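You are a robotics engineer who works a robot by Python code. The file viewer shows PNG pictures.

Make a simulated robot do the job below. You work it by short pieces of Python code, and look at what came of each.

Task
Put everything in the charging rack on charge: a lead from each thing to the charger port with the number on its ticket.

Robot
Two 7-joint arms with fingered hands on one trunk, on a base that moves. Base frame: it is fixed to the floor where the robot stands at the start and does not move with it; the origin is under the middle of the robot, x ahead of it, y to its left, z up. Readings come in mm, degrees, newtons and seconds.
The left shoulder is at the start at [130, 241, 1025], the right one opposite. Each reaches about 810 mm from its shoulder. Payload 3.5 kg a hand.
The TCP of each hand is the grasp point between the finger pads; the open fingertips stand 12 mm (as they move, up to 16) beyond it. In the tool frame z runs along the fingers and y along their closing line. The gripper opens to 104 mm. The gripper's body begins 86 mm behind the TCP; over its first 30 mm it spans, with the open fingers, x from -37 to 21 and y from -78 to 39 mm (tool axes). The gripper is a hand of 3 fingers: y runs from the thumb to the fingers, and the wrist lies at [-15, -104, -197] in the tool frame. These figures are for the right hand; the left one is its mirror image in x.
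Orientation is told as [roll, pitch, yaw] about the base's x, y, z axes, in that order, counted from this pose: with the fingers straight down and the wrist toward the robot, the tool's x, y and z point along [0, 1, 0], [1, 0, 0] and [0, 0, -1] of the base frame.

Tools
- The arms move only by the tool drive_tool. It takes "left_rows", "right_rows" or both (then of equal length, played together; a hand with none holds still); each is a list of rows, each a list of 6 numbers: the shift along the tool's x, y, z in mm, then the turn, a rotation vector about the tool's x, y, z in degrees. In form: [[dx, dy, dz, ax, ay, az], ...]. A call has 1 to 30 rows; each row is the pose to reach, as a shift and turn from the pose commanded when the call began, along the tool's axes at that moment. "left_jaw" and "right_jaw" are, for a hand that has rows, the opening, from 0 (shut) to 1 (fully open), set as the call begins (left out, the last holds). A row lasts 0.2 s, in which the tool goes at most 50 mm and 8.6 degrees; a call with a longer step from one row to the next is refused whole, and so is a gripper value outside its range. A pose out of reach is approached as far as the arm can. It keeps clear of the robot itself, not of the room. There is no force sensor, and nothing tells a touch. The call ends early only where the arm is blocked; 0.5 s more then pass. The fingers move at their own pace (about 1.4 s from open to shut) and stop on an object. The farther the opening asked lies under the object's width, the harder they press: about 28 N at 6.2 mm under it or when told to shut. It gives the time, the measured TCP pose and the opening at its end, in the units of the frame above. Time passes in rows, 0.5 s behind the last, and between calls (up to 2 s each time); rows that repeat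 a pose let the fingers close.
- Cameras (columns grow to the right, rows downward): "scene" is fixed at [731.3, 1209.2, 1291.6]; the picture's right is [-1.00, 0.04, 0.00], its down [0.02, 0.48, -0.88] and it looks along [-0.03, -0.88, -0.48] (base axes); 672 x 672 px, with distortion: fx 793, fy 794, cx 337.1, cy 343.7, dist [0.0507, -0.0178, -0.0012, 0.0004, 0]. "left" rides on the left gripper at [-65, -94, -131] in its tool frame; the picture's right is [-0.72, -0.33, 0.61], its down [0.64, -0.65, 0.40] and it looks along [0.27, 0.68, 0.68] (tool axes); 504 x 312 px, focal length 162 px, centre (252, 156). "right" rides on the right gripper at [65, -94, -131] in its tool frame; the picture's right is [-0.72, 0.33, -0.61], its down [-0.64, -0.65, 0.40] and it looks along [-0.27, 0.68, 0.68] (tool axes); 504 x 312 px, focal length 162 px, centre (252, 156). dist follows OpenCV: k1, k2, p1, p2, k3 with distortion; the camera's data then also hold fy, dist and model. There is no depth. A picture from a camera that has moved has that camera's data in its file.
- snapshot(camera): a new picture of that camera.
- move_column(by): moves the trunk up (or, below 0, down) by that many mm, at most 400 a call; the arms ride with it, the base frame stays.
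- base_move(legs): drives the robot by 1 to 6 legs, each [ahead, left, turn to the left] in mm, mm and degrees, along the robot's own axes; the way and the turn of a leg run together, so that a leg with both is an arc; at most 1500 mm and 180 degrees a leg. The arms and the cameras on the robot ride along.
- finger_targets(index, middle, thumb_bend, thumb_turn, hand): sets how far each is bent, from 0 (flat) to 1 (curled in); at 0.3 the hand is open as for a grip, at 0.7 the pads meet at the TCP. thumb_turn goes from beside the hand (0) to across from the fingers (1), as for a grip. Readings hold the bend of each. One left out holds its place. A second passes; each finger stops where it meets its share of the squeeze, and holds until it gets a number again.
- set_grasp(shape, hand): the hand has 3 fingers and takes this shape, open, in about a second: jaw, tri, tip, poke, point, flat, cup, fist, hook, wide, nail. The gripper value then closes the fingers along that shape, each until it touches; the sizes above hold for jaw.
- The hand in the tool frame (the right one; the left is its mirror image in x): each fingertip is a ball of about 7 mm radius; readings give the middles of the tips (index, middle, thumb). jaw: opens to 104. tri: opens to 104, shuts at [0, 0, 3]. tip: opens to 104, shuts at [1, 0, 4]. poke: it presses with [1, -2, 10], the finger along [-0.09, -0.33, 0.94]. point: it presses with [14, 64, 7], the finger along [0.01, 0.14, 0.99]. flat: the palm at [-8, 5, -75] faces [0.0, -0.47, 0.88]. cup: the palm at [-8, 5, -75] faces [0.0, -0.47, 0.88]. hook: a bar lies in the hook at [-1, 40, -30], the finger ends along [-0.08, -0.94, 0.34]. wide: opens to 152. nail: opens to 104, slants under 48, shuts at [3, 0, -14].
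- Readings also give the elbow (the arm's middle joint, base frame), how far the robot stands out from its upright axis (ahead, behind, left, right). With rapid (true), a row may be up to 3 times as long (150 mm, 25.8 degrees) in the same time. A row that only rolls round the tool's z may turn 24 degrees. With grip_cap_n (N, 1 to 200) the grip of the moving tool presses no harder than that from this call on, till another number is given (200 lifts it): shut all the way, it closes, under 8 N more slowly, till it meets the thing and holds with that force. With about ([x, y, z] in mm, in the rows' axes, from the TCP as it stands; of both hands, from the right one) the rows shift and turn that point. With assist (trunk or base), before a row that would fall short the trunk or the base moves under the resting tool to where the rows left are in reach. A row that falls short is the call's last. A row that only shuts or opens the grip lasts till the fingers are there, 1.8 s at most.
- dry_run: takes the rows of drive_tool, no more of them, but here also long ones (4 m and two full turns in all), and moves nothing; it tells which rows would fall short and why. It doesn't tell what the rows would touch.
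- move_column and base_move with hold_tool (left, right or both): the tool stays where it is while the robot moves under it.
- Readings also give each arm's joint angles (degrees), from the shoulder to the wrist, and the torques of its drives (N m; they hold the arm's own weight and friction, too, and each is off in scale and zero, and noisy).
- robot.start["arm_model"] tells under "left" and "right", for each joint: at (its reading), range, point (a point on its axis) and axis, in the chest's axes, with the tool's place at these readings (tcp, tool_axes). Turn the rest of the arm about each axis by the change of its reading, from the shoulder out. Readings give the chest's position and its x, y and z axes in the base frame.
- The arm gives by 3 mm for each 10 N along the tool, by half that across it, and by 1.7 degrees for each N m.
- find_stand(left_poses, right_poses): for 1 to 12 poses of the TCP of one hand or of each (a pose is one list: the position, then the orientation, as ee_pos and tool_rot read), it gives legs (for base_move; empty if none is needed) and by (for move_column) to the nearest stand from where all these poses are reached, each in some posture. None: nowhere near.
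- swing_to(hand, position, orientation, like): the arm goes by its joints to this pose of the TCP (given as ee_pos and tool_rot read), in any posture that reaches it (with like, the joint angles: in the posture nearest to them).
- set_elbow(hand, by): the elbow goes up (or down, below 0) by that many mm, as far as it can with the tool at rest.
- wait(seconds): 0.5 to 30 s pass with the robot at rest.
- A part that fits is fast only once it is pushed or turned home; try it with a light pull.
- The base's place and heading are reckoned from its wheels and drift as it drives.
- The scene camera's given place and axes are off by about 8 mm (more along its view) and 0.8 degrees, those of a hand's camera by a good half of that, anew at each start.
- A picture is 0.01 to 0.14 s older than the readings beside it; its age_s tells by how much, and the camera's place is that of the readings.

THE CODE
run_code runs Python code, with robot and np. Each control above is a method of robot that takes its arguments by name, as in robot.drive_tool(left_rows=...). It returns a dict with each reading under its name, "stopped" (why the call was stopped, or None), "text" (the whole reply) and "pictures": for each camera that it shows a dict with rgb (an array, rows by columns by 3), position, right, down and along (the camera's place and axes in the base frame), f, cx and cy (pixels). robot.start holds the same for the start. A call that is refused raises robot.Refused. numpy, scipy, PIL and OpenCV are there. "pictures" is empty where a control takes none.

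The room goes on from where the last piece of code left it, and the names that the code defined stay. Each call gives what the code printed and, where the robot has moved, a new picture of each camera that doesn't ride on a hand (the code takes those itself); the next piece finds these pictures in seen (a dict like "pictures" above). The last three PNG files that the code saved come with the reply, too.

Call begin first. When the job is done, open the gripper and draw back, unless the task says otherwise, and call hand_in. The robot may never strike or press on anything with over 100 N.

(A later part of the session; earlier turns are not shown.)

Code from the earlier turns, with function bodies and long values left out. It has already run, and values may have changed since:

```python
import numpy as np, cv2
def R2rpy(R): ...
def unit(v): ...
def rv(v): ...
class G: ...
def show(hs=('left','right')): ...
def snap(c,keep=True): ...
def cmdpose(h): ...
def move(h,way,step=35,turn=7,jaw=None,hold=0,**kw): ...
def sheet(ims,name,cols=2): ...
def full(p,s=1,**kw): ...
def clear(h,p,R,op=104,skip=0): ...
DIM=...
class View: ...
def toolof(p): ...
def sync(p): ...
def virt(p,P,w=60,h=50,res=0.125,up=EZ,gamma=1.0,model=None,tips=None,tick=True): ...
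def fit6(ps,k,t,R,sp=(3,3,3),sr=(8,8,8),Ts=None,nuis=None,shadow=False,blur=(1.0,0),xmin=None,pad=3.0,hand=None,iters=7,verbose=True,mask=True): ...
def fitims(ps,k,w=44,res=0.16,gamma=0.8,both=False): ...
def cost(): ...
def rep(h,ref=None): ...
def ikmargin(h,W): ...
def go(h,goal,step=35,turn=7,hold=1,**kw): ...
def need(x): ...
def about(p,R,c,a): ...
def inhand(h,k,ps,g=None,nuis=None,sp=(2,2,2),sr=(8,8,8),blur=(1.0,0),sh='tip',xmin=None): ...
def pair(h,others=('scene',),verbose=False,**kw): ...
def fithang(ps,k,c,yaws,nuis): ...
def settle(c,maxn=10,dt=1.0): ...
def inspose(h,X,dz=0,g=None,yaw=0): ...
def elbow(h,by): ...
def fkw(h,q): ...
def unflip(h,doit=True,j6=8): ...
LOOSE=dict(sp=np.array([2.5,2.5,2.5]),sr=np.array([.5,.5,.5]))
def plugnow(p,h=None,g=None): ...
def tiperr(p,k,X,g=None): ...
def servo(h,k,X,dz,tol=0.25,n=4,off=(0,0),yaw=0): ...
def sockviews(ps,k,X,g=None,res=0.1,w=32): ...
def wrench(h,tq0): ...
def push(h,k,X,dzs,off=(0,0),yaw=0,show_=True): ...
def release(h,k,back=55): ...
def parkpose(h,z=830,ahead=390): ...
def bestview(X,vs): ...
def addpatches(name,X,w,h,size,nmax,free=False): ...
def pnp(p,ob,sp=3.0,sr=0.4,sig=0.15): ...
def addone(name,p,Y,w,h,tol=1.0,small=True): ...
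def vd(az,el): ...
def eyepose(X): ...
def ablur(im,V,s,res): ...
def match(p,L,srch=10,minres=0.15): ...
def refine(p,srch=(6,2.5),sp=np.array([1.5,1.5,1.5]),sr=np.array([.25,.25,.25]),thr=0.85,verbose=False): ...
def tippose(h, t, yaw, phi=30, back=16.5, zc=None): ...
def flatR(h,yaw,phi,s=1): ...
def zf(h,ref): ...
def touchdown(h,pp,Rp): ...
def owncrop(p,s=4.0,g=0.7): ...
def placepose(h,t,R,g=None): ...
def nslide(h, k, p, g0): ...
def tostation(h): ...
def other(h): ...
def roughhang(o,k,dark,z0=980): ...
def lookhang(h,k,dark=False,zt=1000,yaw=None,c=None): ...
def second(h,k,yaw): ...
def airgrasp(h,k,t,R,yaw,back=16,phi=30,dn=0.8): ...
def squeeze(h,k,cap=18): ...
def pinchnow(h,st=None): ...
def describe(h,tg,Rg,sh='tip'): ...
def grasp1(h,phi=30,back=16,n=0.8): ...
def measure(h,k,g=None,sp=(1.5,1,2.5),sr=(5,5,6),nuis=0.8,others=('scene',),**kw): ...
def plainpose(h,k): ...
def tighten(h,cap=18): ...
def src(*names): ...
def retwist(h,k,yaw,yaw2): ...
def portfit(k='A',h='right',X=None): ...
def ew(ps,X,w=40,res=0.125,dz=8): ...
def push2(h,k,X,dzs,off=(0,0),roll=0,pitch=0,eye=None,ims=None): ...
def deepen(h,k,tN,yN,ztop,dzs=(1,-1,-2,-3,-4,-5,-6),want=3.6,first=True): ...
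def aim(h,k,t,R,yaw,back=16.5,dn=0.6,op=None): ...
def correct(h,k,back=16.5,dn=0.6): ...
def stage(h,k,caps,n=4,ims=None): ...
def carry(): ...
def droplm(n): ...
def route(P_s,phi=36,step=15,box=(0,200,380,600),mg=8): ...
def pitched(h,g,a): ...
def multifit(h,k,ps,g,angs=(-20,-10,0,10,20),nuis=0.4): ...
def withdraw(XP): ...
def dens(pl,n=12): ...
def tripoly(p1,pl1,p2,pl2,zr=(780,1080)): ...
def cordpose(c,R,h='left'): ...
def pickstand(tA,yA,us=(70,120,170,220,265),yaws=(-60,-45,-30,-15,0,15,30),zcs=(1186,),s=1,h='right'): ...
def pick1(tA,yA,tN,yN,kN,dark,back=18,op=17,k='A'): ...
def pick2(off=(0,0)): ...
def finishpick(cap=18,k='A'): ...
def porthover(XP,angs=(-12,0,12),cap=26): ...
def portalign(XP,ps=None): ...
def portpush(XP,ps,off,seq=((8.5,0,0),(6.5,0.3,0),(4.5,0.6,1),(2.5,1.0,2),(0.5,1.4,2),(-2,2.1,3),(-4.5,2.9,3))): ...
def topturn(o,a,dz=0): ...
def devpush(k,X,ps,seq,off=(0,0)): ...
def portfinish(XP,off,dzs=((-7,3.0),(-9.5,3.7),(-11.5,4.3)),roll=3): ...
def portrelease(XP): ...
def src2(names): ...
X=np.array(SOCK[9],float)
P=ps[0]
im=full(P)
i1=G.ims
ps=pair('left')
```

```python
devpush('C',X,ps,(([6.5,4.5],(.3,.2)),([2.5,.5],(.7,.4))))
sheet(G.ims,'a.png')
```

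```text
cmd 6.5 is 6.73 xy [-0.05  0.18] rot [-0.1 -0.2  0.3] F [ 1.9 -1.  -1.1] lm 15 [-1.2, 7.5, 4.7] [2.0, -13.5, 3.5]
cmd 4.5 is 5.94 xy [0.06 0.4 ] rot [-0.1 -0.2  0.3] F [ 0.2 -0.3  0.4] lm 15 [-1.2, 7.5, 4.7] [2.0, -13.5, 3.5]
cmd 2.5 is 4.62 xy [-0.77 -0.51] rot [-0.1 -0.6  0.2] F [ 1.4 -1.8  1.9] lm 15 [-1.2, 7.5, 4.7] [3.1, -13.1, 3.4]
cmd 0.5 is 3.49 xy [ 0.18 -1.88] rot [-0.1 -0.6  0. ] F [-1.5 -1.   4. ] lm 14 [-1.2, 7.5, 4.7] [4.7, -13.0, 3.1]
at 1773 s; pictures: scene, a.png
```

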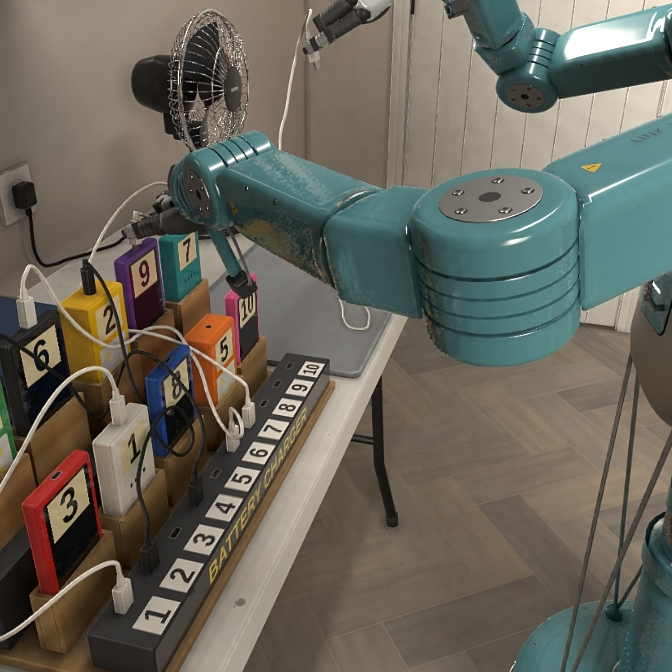

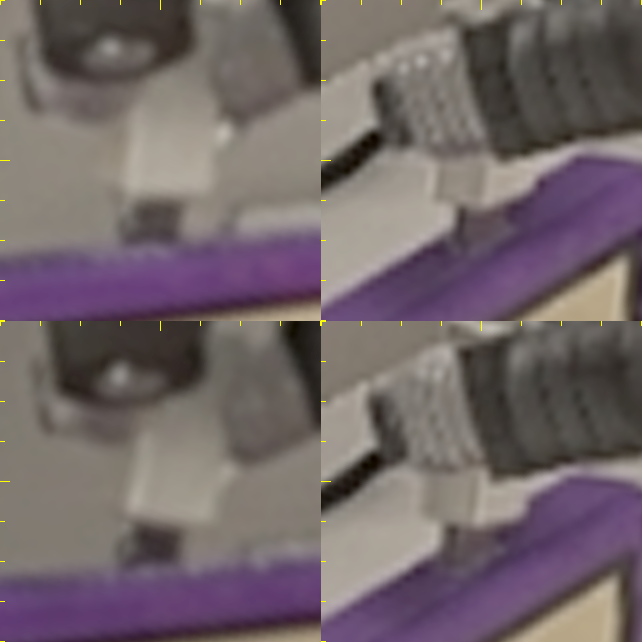

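```python
need(move('left',inspose('left',X,6),step=2,hold=1)); need(move('left',inspose('left',X,17),step=4,hold=2)); rep('left')
ps=pair('left'); multifit('left','C',ps,G.g['left'],angs=(-6,0,6),nuis=0.6); print(*[x.round(1) for x in tiperr(ps[0],'C',X)])
t_,R_=plugnow(ps[0])
ims=[]
for p in ps: ims+=[virt(p,X+[0,0,12],44,44,0.1,gamma=0.8),virt(p,X+[0,0,12],44,44,0.1,gamma=0.8,model=('C',t_,R_),tips=[(X,0.3),(X+[0,4.2,0],0.2),(X+[0,-4.2,0],0.2)])]
sheet(ims,'a.png')
```

```text
left  op 0.2 [-1.2, 7.5, 4.7] [3.3, -12.4, 3.5]
[14.8, 13.2, 14.8]
left pinch(back,w,n) [14.4  1.5  6.1] rot(tw,pitch,yaw) [-0.5 -0.4 -7.7] tip [-16.2  -6.6  20.1]
[ 2.2  2.  12.5] [ 3.   0.6 -0.5]
at 1775 s; pictures: scene, a.png
```

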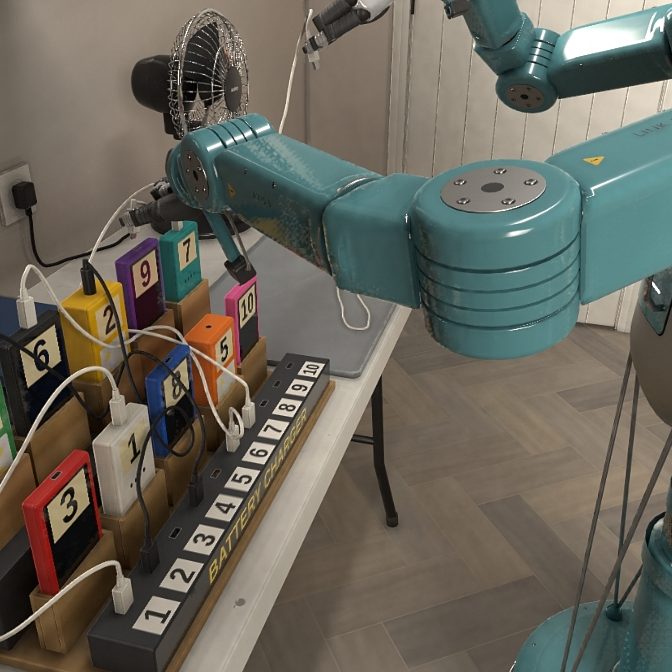

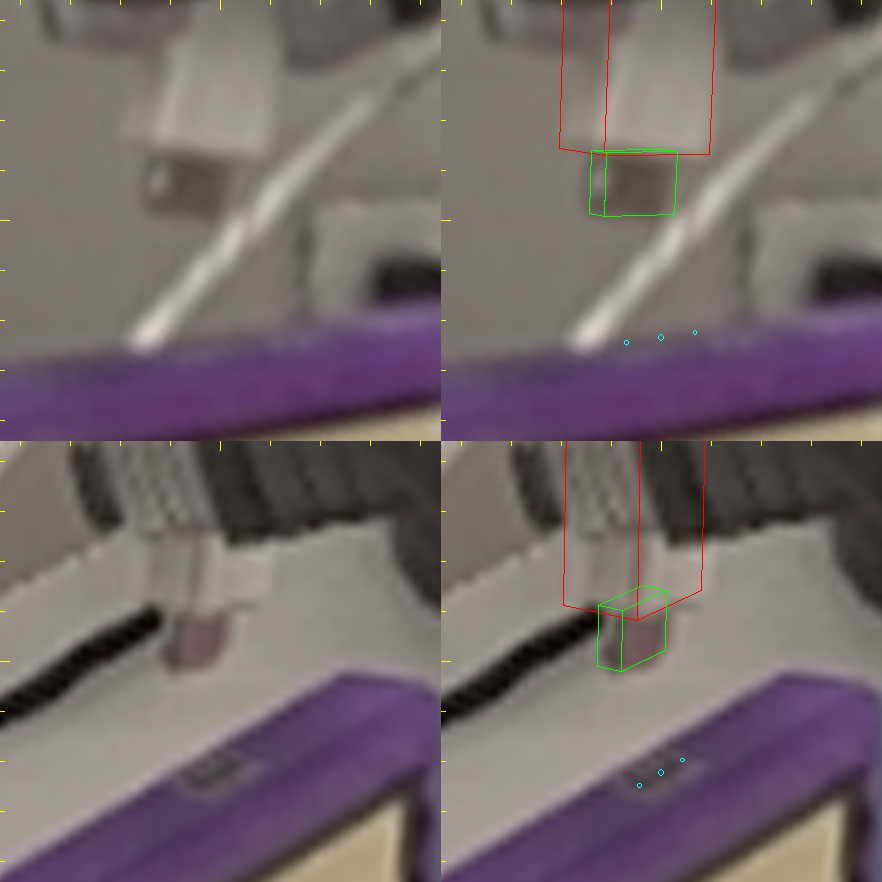

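```python
src2(['pitched','describe','fit6','inspose' ,'push'])
def rolled(h,g,a):
    c=pinchnow(h); A=rv(g[1][:,2]*a); return c+A@(g[0]-c),A@g[1]
g0=G.g['left']; out=[]
for a in (-12,-6,0):
    for b in (-6,4):
        g1=pitched('left',rolled('left',g0,a),b); Ts=[toolof(ps[0]),ps[1]['tool_left']]
        # keep shell tip in place
        tip0=g0[0]+g0[1][:,0]*3; g1=(tip0-g1[1][:,0]*3,g1[1])
        r=fit6(ps,'C',g1[0],g1[1],sp=(1.5,1.5,2.5),sr=(6,7,7),Ts=Ts,nuis=[0,0.6],hand='left',blur=(1.0,0.5,0),verbose=False,iters=5); out.append((cost(),r,G.fit)); print(a,b,round(cost()*1000,1),end=' '); describe('left',*r)
c,g,G.fit=min(out,key=lambda o:o[0]); sheet(fitims(ps,'C',both=True,res=0.1),'a.png')
```

```text
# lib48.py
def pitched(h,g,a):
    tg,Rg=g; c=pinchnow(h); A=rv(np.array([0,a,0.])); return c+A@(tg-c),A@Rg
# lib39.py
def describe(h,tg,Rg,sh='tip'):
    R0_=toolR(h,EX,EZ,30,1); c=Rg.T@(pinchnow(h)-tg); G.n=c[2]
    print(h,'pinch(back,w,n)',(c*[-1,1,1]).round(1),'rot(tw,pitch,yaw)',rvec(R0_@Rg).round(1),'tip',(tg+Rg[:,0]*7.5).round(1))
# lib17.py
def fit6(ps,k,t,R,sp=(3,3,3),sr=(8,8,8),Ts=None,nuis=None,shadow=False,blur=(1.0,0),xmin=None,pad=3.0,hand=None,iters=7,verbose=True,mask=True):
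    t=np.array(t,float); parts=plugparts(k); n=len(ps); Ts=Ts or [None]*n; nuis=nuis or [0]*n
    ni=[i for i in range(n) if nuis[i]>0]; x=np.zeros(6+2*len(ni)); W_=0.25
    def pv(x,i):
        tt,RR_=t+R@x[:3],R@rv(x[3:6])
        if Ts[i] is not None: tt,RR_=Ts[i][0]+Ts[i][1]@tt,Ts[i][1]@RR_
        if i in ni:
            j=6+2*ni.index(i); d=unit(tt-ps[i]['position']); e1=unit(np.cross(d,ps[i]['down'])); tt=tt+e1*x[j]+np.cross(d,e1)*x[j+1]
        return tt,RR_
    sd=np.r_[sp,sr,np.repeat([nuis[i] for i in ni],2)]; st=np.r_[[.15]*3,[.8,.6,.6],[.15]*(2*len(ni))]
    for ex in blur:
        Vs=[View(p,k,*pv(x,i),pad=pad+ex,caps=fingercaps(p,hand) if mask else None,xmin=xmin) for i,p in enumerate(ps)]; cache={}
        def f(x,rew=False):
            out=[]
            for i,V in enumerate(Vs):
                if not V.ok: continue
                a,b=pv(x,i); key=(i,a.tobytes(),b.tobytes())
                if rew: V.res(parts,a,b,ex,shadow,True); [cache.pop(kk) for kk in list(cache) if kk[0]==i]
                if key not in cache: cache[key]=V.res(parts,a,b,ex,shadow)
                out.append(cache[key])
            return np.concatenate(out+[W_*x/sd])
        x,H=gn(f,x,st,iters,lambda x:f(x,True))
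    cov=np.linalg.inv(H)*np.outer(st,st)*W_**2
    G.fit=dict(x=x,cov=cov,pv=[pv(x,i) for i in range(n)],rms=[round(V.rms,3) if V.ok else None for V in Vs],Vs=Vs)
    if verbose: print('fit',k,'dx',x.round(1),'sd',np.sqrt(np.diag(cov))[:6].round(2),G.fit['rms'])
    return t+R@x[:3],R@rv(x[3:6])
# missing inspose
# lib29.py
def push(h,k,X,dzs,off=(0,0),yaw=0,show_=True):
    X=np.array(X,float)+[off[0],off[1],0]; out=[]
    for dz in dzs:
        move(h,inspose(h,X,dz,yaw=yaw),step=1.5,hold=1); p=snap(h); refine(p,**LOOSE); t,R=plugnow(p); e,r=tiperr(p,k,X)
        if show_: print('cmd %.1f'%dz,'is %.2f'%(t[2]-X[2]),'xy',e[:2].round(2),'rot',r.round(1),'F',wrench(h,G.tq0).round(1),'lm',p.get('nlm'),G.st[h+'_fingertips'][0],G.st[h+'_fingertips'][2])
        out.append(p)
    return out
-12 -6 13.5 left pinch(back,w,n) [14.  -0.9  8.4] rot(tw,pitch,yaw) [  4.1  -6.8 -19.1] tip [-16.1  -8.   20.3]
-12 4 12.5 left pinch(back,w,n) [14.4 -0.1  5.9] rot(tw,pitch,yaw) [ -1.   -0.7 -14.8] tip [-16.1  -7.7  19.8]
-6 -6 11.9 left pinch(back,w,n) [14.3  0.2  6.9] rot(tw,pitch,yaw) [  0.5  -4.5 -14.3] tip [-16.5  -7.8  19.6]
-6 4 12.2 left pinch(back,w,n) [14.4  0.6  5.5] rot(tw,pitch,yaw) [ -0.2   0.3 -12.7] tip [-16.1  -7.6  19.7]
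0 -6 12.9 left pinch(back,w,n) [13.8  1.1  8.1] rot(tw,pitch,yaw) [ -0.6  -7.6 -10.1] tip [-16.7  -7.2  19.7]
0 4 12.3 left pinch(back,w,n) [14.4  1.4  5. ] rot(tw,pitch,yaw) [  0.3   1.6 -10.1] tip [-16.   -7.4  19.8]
at 1775 s; pictures: a.png
```

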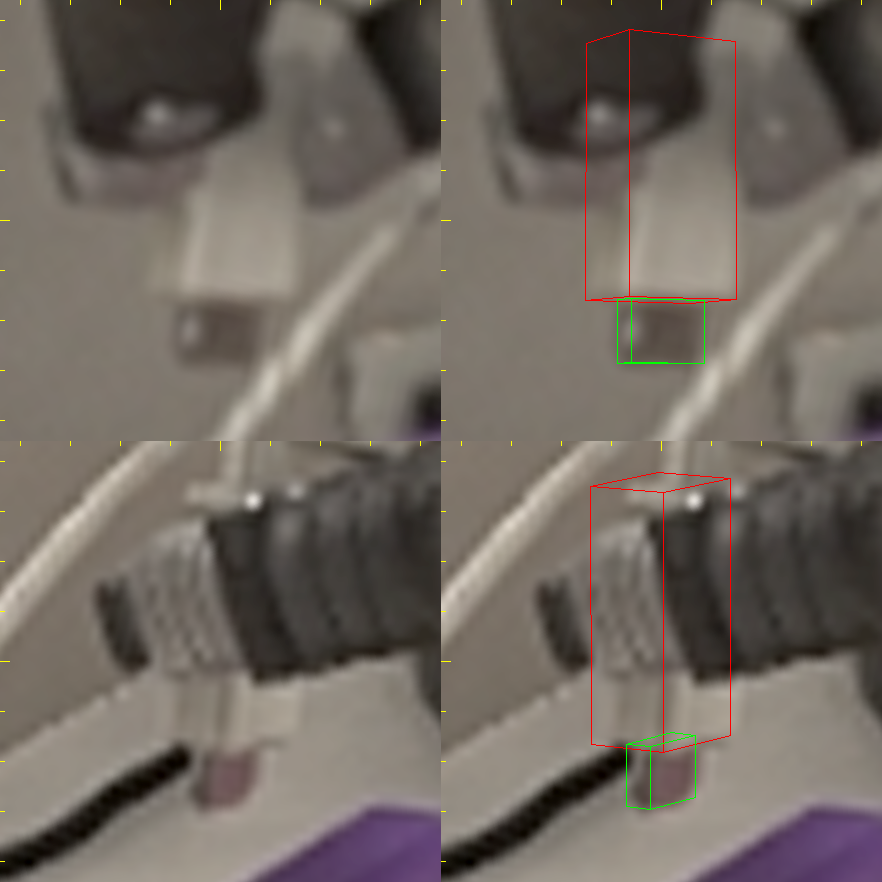

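```python
G.g['left']=g; sync(ps[0])
w=inspose('left',X,18); print(R2rpy(w[1]).round(1), clear('left',*w,10,skip=3), ikmargin('left',[w]).round())
need(move('left',w,step=4,turn=3,hold=2))
ps=pair('left'); multifit('left','C',ps,G.g['left'],angs=(-5,0,5),nuis=0.6); print(*[x.round(1) for x in tiperr(ps[0],'C',X)])
def bigviews(ps,k,X,dz=15,w=50,res=0.1):
    t_,R_=plugnow(ps[0]); ims=[]
    for p in ps: ims+=[virt(p,X+[0,0,dz],w*0.8,w,res,gamma=0.8),virt(p,X+[0,0,dz],w*0.8,w,res,gamma=0.8,model=(k,t_,R_),tips=[(X,0.3),(X+[0,4.2,0],0.2),(X+[0,-4.2,0],0.2)])]
    return ims
sheet(bigviews(ps,'C',X,dz=22,w=56,res=0.11),'a.png')
```

```text
[ 64.5 -14.3 -90. ] (26, 'back', 5) [24.]
[9.5, 9.9, 9.7]
left pinch(back,w,n) [14.   0.6  7.4] rot(tw,pitch,yaw) [  1.  -10.2 -14.8] tip [-17.4  -8.2  18.2]
[-2.5  0.6 11.1] [ 0.7  5.9 -1.3]
at 1776 s; pictures: scene, a.png
```

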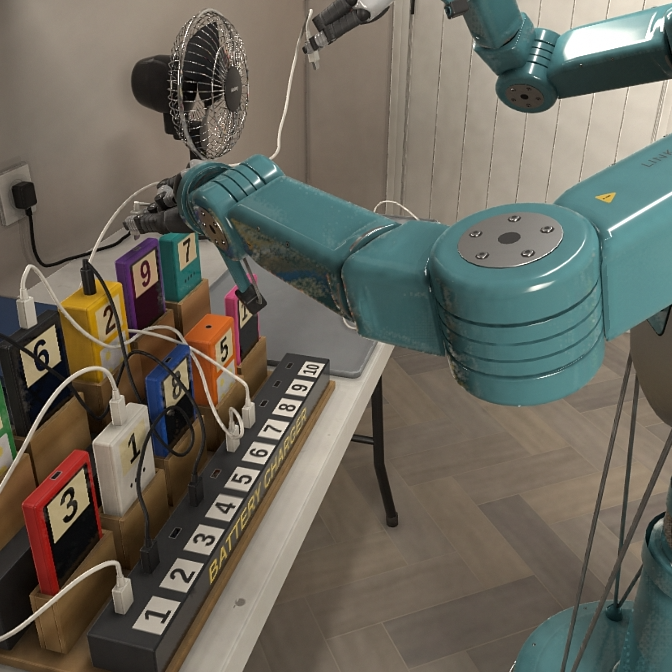

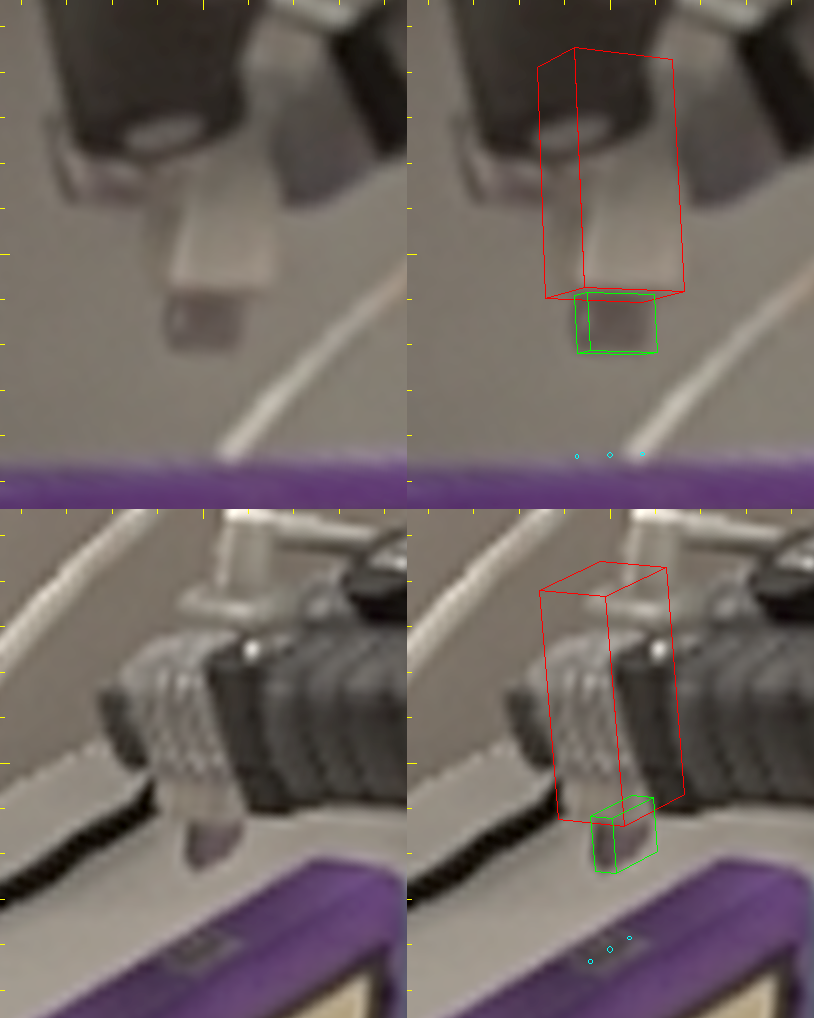

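```python
from scipy.optimize import least_squares
def vpt(im,xy):
    P,e1,e2,res,nx,ny=im.info['frame']; return P+e1*(xy[0]-nx//2)*res+e2*(xy[1]-ny//2)*res
def vpr(im,p,Q):
    P,e1,e2,res,nx,ny=im.info['frame']; d=unit(P-p['position']); D=np.linalg.norm(P-p['position']); Q=np.array(Q)-p['position']; s=D/(Q@d)
    return np.array([nx//2+(Q@e1)*s/res,ny//2+(Q@e2)*s/res])
def handfit(ps,ims,obs,g,h):
    # obs: (view, s along axis from the housing front (+ = tip), x, y, sx, sy)
    Ts=[toolof(p) if p['cam']==h else p['tool_'+h] for p in ps]
    def mk(x): return g[0]+g[1]@x[:3],g[1]@rv(np.r_[0,x[3:5]])
    def f(x):
        t,R=mk(x); r=[]
        for v,s,a,b,sa,sb in obs:
            Q=Ts[v][0]+Ts[v][1]@(t+R[:,0]*s); u=vpr(ims[v],ps[v],Q); r+=[(u[0]-a)/sa,(u[1]-b)/sb]
        return np.r_[r,x/[3,3,3,15,15]]
    s=least_squares(f,np.zeros(5)); print(s.x.round(1),s.fun.round(1)); g=mk(s.x); describe(h,*g); return g
V=bigviews(ps,'C',X,dz=22,w=56,res=0.11); print(V[0].size)
g=handfit(ps,[V[0],V[2]],[(0,6.3,204,349,3,3),(0,0,209,291,4,4),(0,-11,210,190,4,30),(1,6.3,213,349,3,8),(1,3,215,330,3,15),(1,-26,243,88,4,12)],G.g['left'],'left')
G.g['left']=g; print(*[x.round(1) for x in tiperr(ps[0],'C',X)])
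sheet(bigviews(ps,'C',X,dz=22,w=56,res=0.11),'a.png')
```

```text
(407, 509)
[-0.3 -0.6  0.9 14.2  3. ] [ 0.2  0.1 -0.5  0.1  0.2 -0.  -0.1 -0.   0.2 -0.5 -0.1 -0.3 -0.1 -0.2  0.3  0.9  0.2]
left pinch(back,w,n) [14.8  1.9  3. ] rot(tw,pitch,yaw) [  2.6   3.9 -11.5] tip [-16.6  -8.3  18.9]
[-1.8  0.9 11.5] [-2.4 -8.3 -1.2]
at 1776 s; pictures: a.png
```

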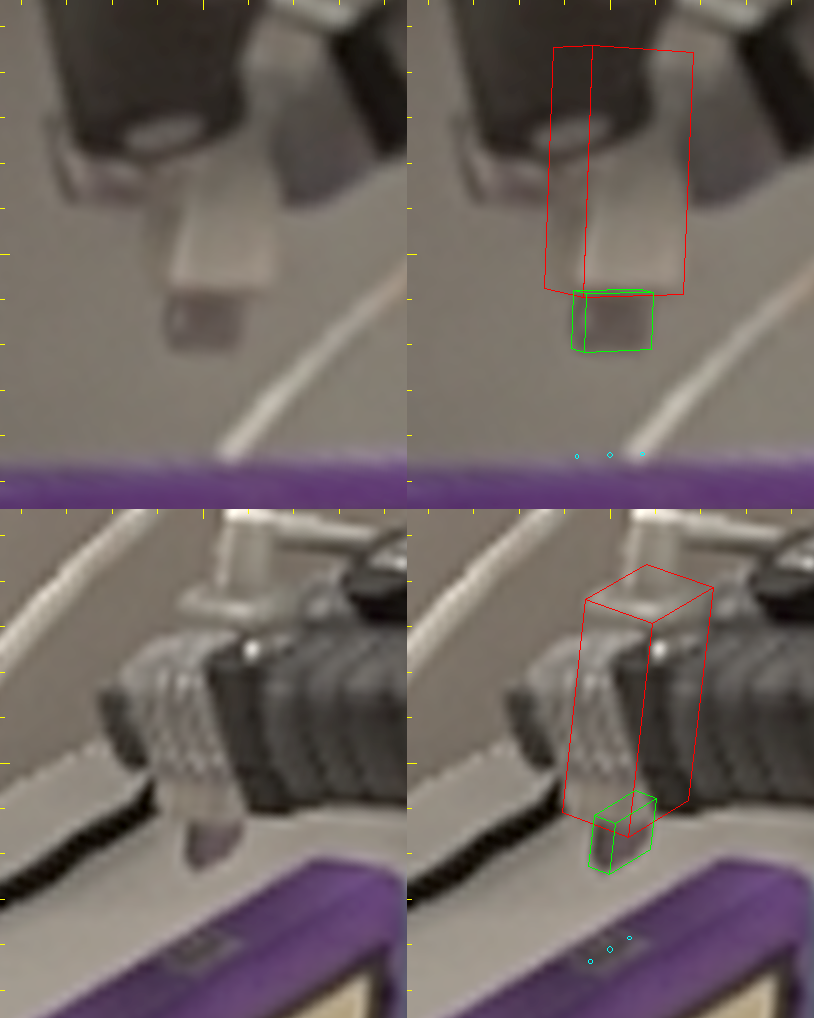

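```python
sync(ps[0]); need(move('left',inspose('left',X,16),step=4,turn=3,hold=2))
servo('left','C',X,13,n=3); 
ps=pair('left'); print(*[x.round(1) for x in tiperr(ps[0],'C',X)])
V=bigviews(ps,'C',X,dz=18,w=56,res=0.11); sheet(V,'a.png')
```

```text
servo err [-0.43  0.04 -0.03] [-0.1 -0.2 -0.2] lm 16 it 3
[-0.5  0.1  6.7] [-0.2 -0.2 -0.2]
at 1779 s; pictures: scene, a.png
```

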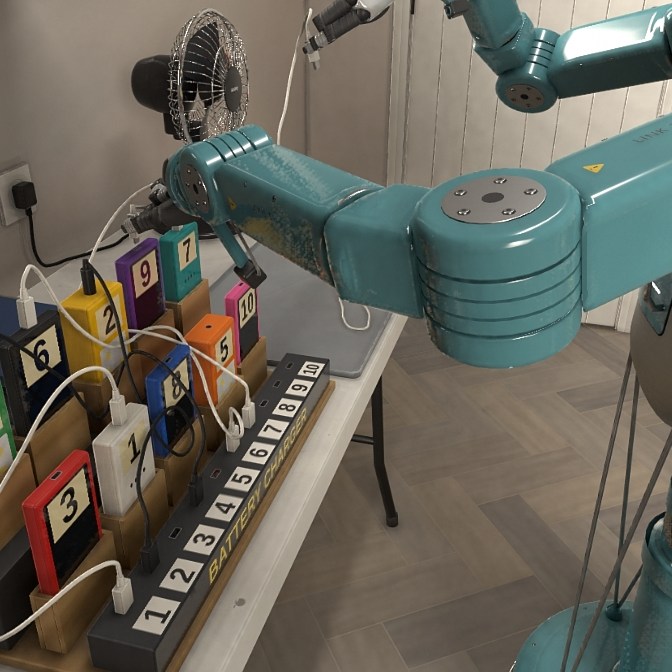

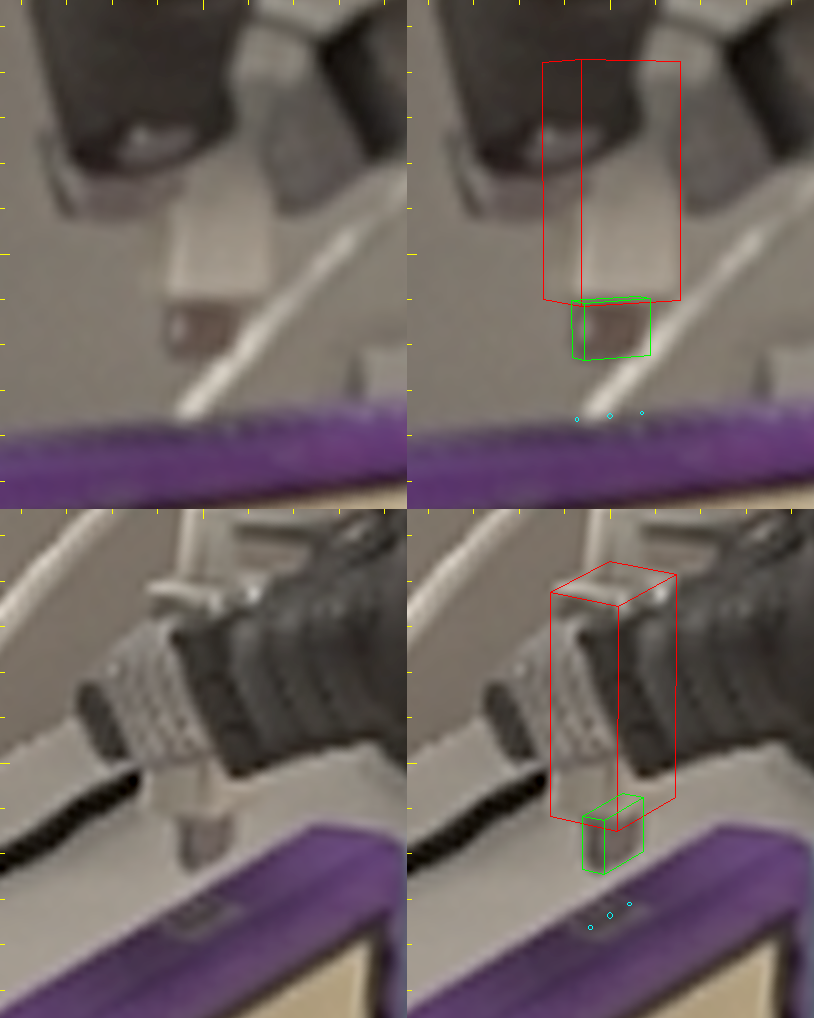

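```python
servo('left','C',X,7.8,off=(0.2,0),n=3)
ps=pair('left'); print(*[x.round(1) for x in tiperr(ps[0],'C',X)]); rep('left')
V=bigviews(ps,'C',X,dz=8,w=36,res=0.075); sheet(V,'a.png')
```

```text
servo err [-0.53  0.66 -0.09] [-0.1 -0.2  0.3] lm 15 it 3
[-0.4  0.7  1.4] [-0.1 -0.3  0.3]
left  op 0.2 [-1.2, 7.5, 4.7] [3.3, -12.4, 3.5]
at 1781 s; pictures: scene, a.png
```

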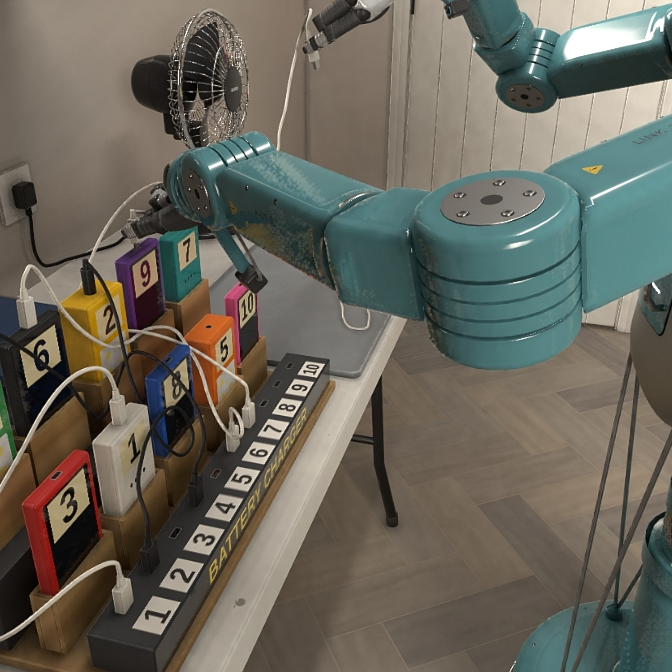

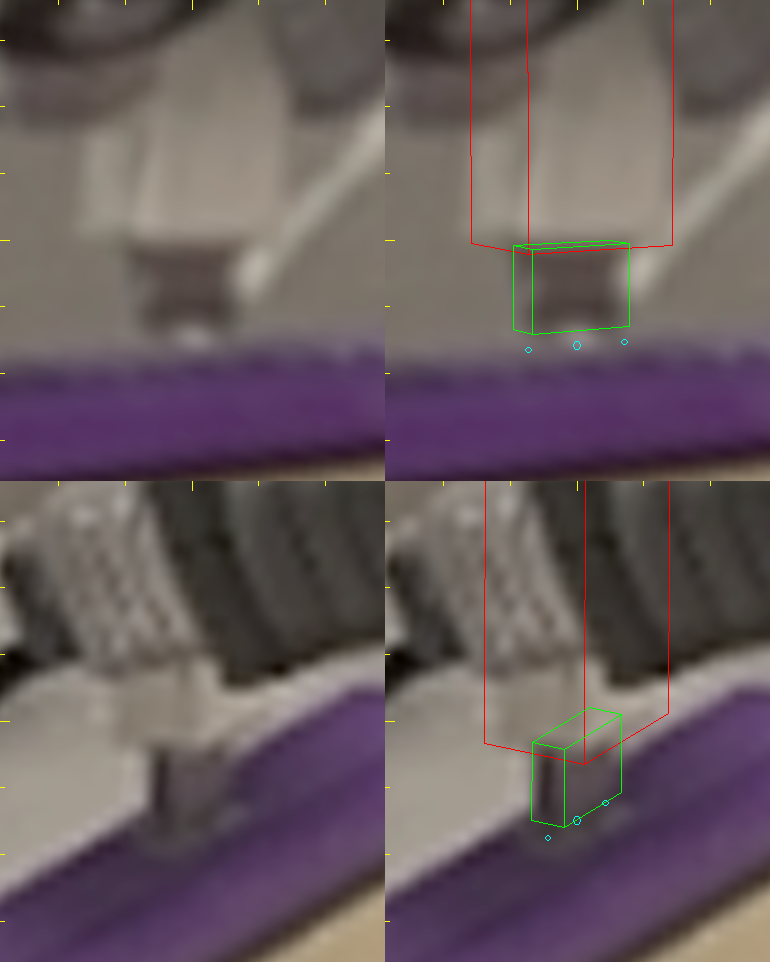

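```python
def fine(h,k,X,dz,off=(0,0),tol=0.22,n=6,gain=0.8):
    X=np.array(X,float)+[off[0],off[1],0]
    for i in range(n+1):
        p=snap(h); need(refine(p,**LOOSE) is not None and p['nlm']>=3); e,r=tiperr(p,k,X); e=e-[0,0,dz-DIM[k]['Ls']]
        print(e.round(2),end=' ')
        if (np.abs(e[:2]).max()<tol and abs(e[2])<0.6) or i==n: break
        c,Rc=cmdpose(h); need(move(h,(c-gain*e,Rc),step=3,hold=1))
    print(); return p
def down(h,k,X,steps,off=(0,0),comp=(0,0),gain=0.0):
    X=np.array(X,float)+[off[0],off[1],0]; e=np.zeros(3)
    for d in steps:
        c,Rc=cmdpose(h); move(h,(c+[comp[0]*d-gain*e[0],comp[1]*d-gain*e[1],-d],Rc),step=1.5,hold=1); p=snap(h); refine(p,**LOOSE); t,R=plugnow(p); e,r=tiperr(p,k,X)
        print('d',d,'is %.2f'%(t[2]-X[2]),'xy',e[:2].round(2),'rot',r.round(1),'F',wrench(h,G.tq0).round(1),'lm',p.get('nlm'),G.st[h+'_fingertips'][0],G.st[h+'_fingertips'][2])
    return p
open('lib60.py','w').write('# fine, down, handfit, bigviews, rolled defined in session\n')
p=fine('left','C',X,7.6,off=(0.15,0)); G.tq0=np.array(G.st['left_joint torques'])
p=down('left','C',X,[1.2,1.2,1.2],off=(0.15,0),gain=0.5)
ps=[p,snap('scene')]; sheet(ew(ps,X,dz=10),'a.png')
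```

```text
[-0.48  0.66  0.12] [ 0.77 -0.08 -0.1 ] [-0.03 -0.49  1.07] [0.73 0.95 0.12] [-0.17 -0.11 -0.05] 
d 1.2 is 6.28 xy [-0.03 -0.34] rot [-0.1 -0.4  0.3] F [ 0.8 -0.2  0.8] lm 15 [-1.2, 7.5, 4.7] [3.3, -12.4, 3.5]
d 1.2 is 5.55 xy [-0.13 -0.47] rot [-0.1 -0.3  0.3] F [ 1.5 -0.5  0.9] lm 17 [-1.2, 7.5, 4.7] [3.9, -13.5, 2.9]
d 1.2 is 4.68 xy [-0.43 -0.56] rot [-0.1 -0.4  0.3] F [ 0.2 -0.2  2.2] lm 15 [-1.2, 7.5, 4.7] [3.9, -13.5, 2.9]
at 1785 s; pictures: scene, a.png
```

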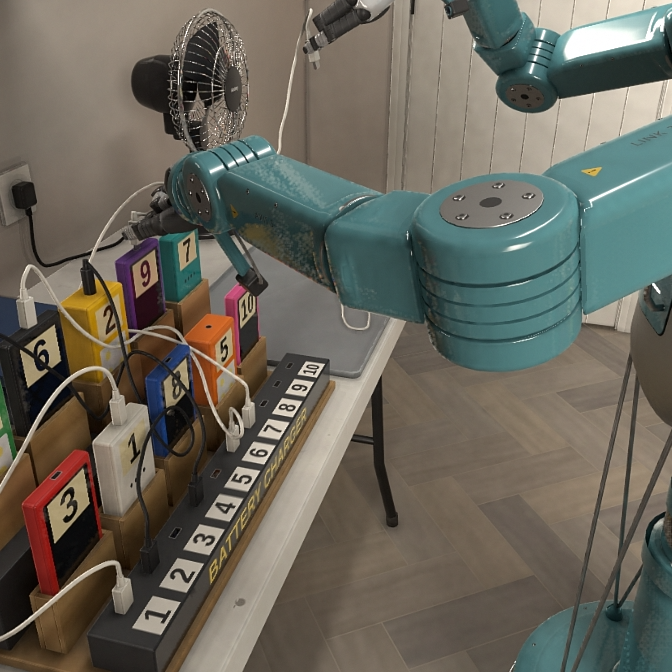

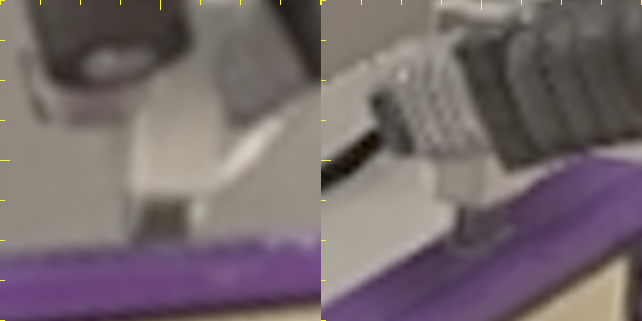

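```python
Sa=ps[1]; Pa=ps[0]
c,Rc=cmdpose('left'); G.c9=(c.copy(),Rc.copy())
need(move('left',(c+[0,0,5],Rc),step=2,hold=1)); need(move('left',(c+[0,0,75],Rc),step=15,hold=2))
Pb=snap('left'); refine(Pb,**LOOSE); Sb=snap('scene')
tp=[(X+[a,b,0],0.1) for a in(-1.3,1.3) for b in(-4.2,4.2)]
print(unit(X-Pa['position']).round(2),unit(X-Pb['position']).round(2),unit(X-Sa['position']).round(2),np.linalg.norm(X-Pb['position']),np.linalg.norm(X-Sa['position']))
sheet([virt(Sa,X,20,20,0.05,gamma=0.7,tips=tp),virt(Sb,X,20,20,0.05,gamma=0.7,tips=tp),virt(Pb,X,20,20,0.05,gamma=0.7,tips=tp),virt(Pa,X,20,20,0.05,gamma=0.7,tips=tp)],'a.png')
```

```text
[ 0.86 -0.5  -0.12] [ 0.76 -0.45 -0.47] [ 0.48 -0.8  -0.36] 205.7466253848272 891.6459477043553
at 1787 s; pictures: scene, a.png
```

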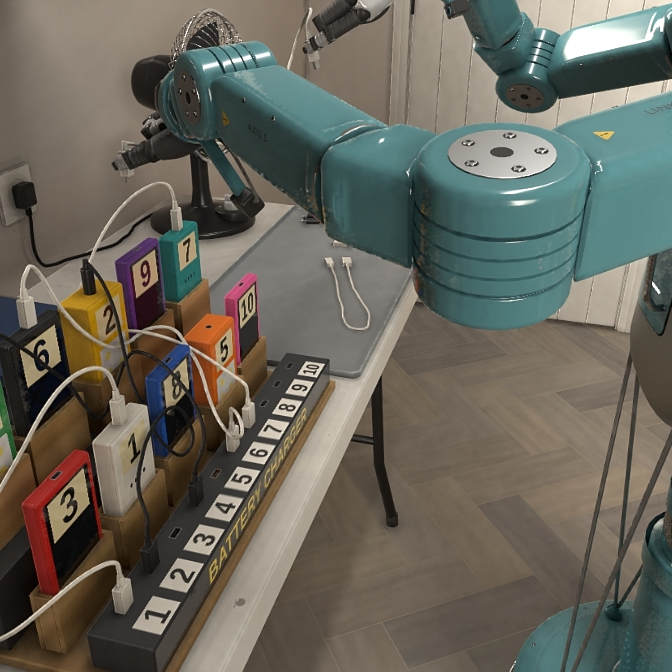

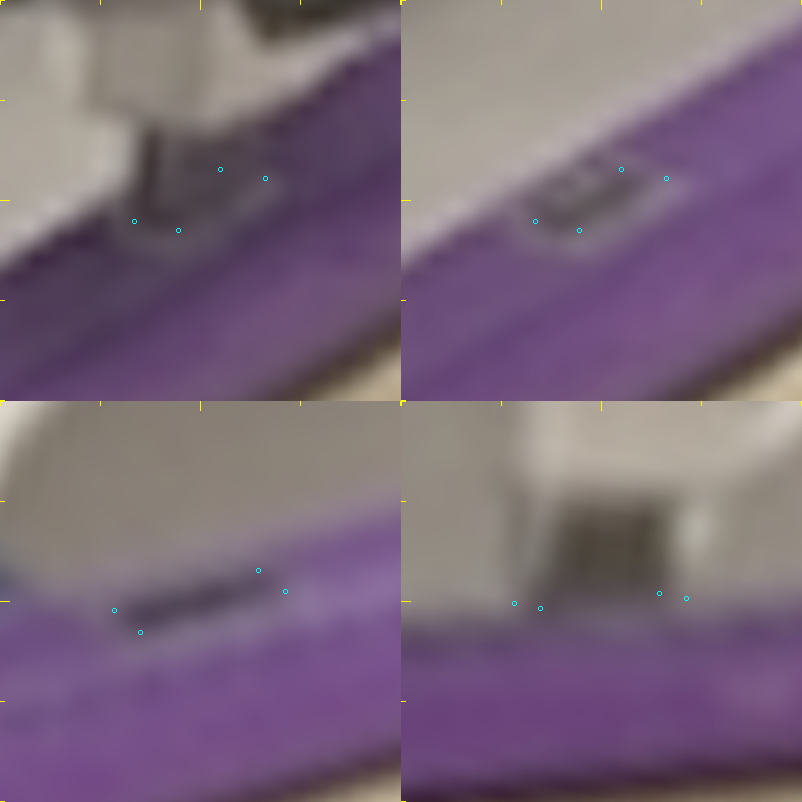

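```python
rep('left'); sync(Pb); need(move('left',inspose('left',X,14),step=15,hold=2))
ps=pair('left'); print(*[x.round(1) for x in tiperr(ps[0],'C',X)])
V=bigviews(ps,'C',X,dz=18,w=56,res=0.11); sheet(V,'a.png')
```

```text
left  op 0.2 [-1.2, 7.5, 4.7] [3.3, -13.2, 3.1]
[-0.9  1.2  7. ] [ 0.   0.1 -0.1]
at 1789 s; pictures: scene, a.png
```

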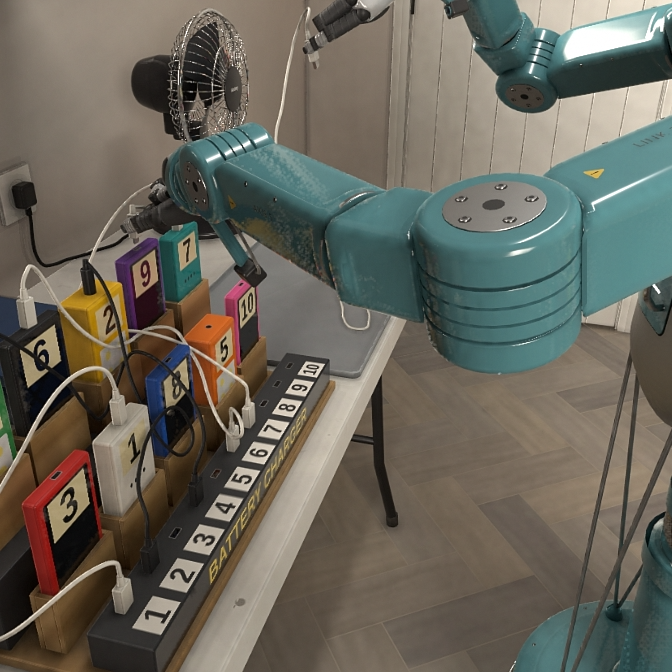

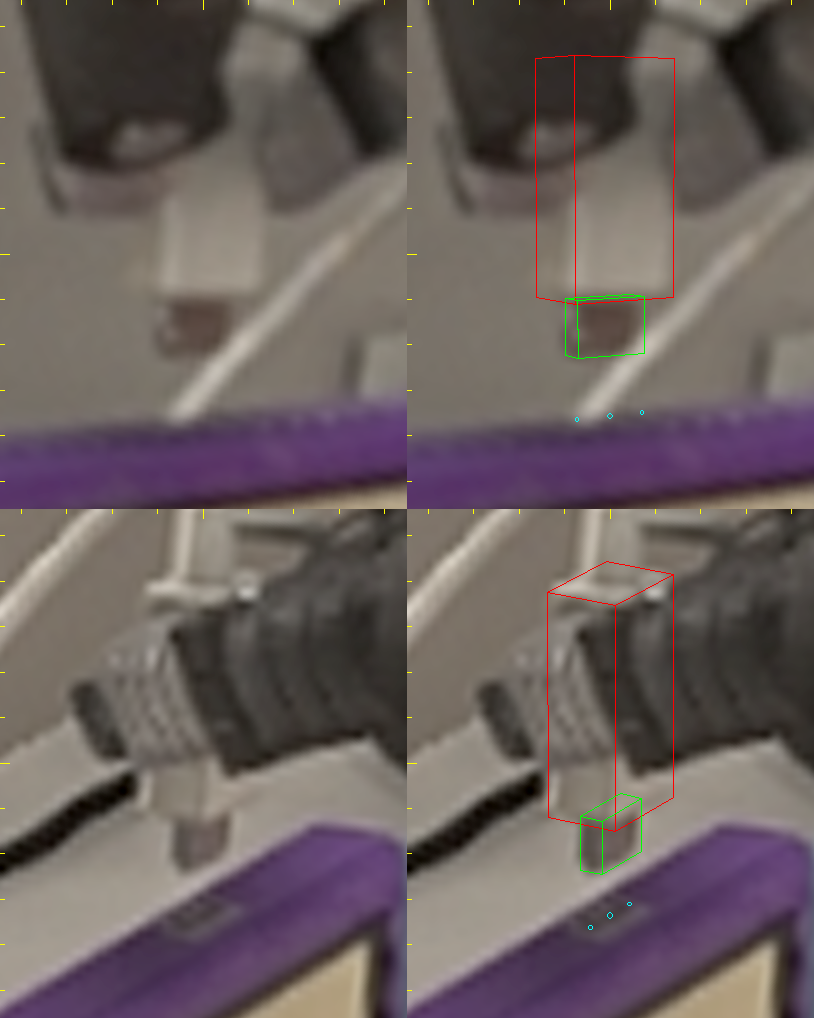

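```python
p=fine('left','C',X,7.6,off=(0.15,-0.1),gain=0.6,tol=0.27,n=8); G.tq0=np.array(G.st['left_joint torques']); ims=[]
p=down('left','C',X,[1.3,1.3,1.3],off=(0.15,-0.1),gain=0.4); ims+=ew([p,snap('scene')],X,dz=10)
p=down('left','C',X,[1.5,1.5],off=(0.15,-0.1),comp=(0.2,0.25)); ims+=ew([p,snap('scene')],X,dz=10)
sheet(ims,'a.png')
```

```text
[-1.    1.23  5.73] [-0.75  0.43  2.47] [-0.58 -0.51  1.1 ] [-0.44 -0.11 -0.08] [0.64 0.01 0.73] [ 0.63 -0.11 -0.18] [-0.39 -0.3  -0.13] [-0.36 -0.19 -0.17] [-0.34 -0.15 -0.15] 
d 1.3 is 7.27 xy [ 0.7  -0.13] rot [ 0.1  0.1 -0. ] F [-0.4  0.3  0.2] lm 17 [-1.2, 7.5, 4.7] [3.3, -13.2, 3.1]
d 1.3 is 5.85 xy [ 0.08 -0.33] rot [ 0.1  0.  -0. ] F [-0.9  0.3  1.5] lm 17 [-1.2, 7.5, 4.7] [4.2, -13.2, 2.7]
d 1.3 is 4.83 xy [-0.05 -0.39] rot [ 0.1  0.  -0. ] F [-1.1  0.5  2.3] lm 16 [-1.2, 7.5, 4.7] [4.2, -13.2, 2.7]
d 1.5 is 4.14 xy [-0.31 -0.58] rot [ 0.  -0.  -0.1] F [-0.2 -0.2  2.8] lm 16 [-1.2, 7.5, 4.7] [4.2, -13.2, 2.7]
d 1.5 is 3.43 xy [-0.41 -0.94] rot [-0.  -0.2 -0.1] F [-1.2 -0.3  4.2] lm 16 [-1.2, 7.5, 4.7] [4.7, -12.3, 2.7]
at 1797 s; pictures: scene, a.png
```

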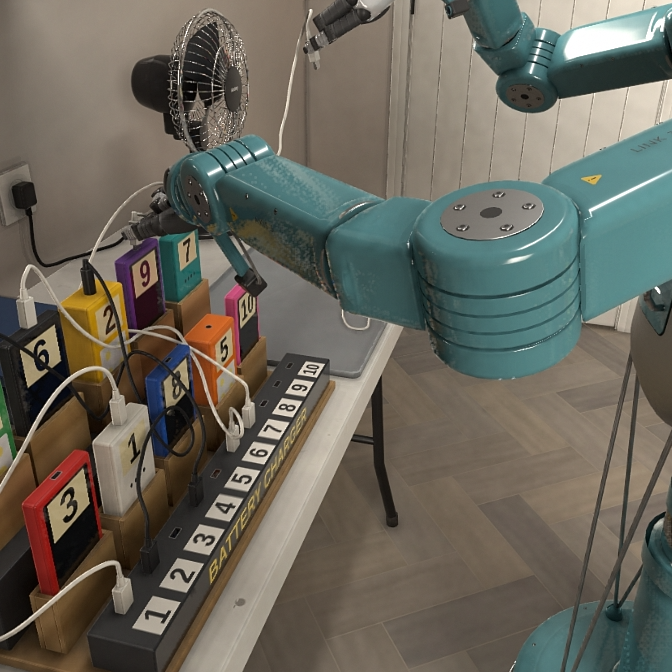

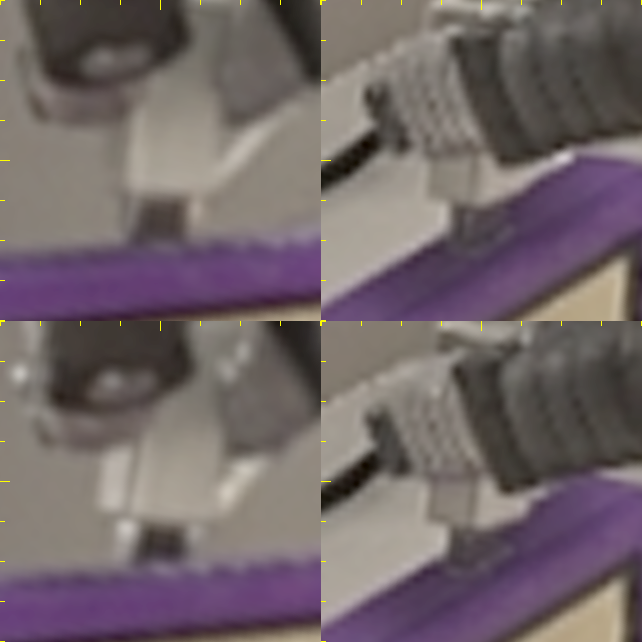

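```python
def hgt(p,X):
    # height of the housing's lower edge over X in a hand picture (white above, dark below)
    t,R=plugnow(p); C=np.array([t[0],t[1],X[2]+4]); im=np.asarray(virt(p,C,4,12,0.1,tick=False).convert('L'),float).mean(1)
    d=np.convolve(im,[1,1,1,1,1,0,-1,-1,-1,-1,-1],'valid'); i=d[:85].argmin()+5
    return round(4+(len(im)//2-i)*0.1,1)
def slide(h,k,X,ds,ims=None):
    for d in ds:
        c,Rc=cmdpose(h); move(h,(c+np.array(d,float),Rc),step=1.0,hold=1); p=snap(h); refine(p,**LOOSE); t,R=plugnow(p); e,r=tiperr(p,k,X)
        print(d,'is %.2f'%(t[2]-X[2]),'pic',hgt(p,X),'xy',e[:2].round(2),'F',wrench(h,G.tq0).round(1),G.st[h+'_fingertips'][2])
    if ims is not None: ims+=ew([p,snap('scene')],X,dz=10)
    return p
print(hgt(p,X)); ims=[]
p=slide('left','C',X,[(-0.3,-0.3,2.8),(-0.6,0.3,0),(-0.6,0.3,0)],ims)
p=slide('left','C',X,[(-0.5,0.5,0),(-0.5,0.5,0)],ims)
sheet(ims,'a.png')
```

```text
4.6
(-0.3, -0.3, 2.8) is 3.82 pic 4.9 xy [-0.51 -0.94] F [ 0.6 -1.   1.2] [4.7, -12.3, 2.7]
(-0.6, 0.3, 0) is 4.27 pic 5.2 xy [-0.66 -0.23] F [ 0.7 -1.4  0.7] [4.0, -12.1, 3.4]
(-0.6, 0.3, 0) is 4.27 pic 5.2 xy [-0.69 -0.21] F [-0.1 -1.   1. ] [4.0, -12.1, 3.4]
(-0.5, 0.5, 0) is 4.26 pic 5.1 xy [-2.05  0.16] F [ 0.6 -1.6  1.5] [4.0, -12.1, 3.4]
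(-0.5, 0.5, 0) is 4.20 pic 5.2 xy [-2.2   0.14] F [ 0.2 -1.7  2.2] [3.6, -13.3, 3.1]
at 1800 s; pictures: scene, a.png
```

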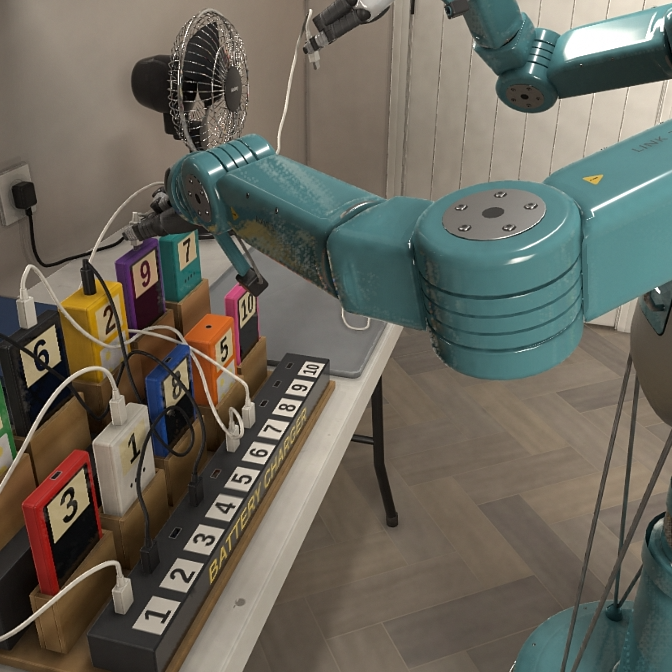

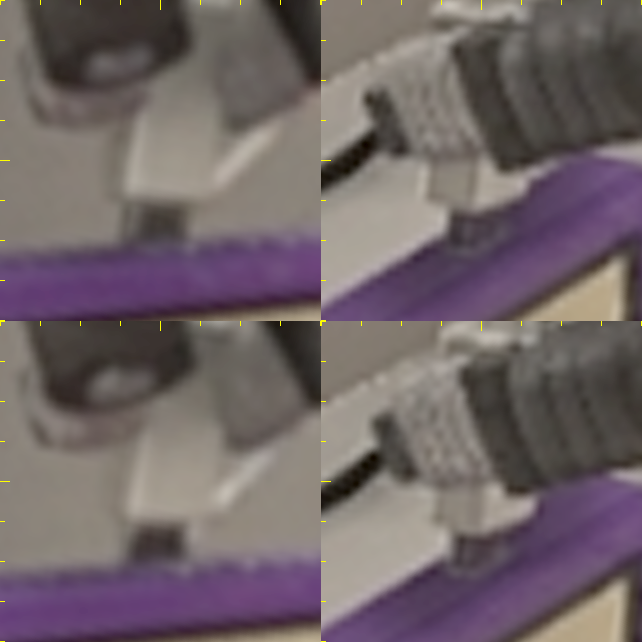

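```python
ims=[]
p=slide('left','C',X,[(1.2,0.8,0),(0.8,0.5,-1.0)],ims)
p=slide('left','C',X,[(0.3,0.5,-1.5),(0.3,0.5,-1.5)],ims)
sheet(ims,'a.png')
```

```text
(1.2, 0.8, 0) is 4.18 pic 5.0 xy [-0.64  0.41] F [ 0.3 -2.5  2.5] [3.6, -13.3, 3.1]
(0.8, 0.5, -1.0) is 4.05 pic 5.0 xy [0.02 0.44] F [-2.1 -1.9  4.2] [3.6, -13.3, 3.1]
(0.3, 0.5, -1.5) is 3.96 pic 5.1 xy [-0.3   0.75] F [-1.1 -2.9  4.9] [3.6, -13.3, 3.1]
(0.3, 0.5, -1.5) is 3.56 pic 4.7 xy [0.19 0.65] F [-2.6 -2.6  6.8] [3.8, -12.1, 2.8]
at 1803 s; pictures: scene, a.png
```

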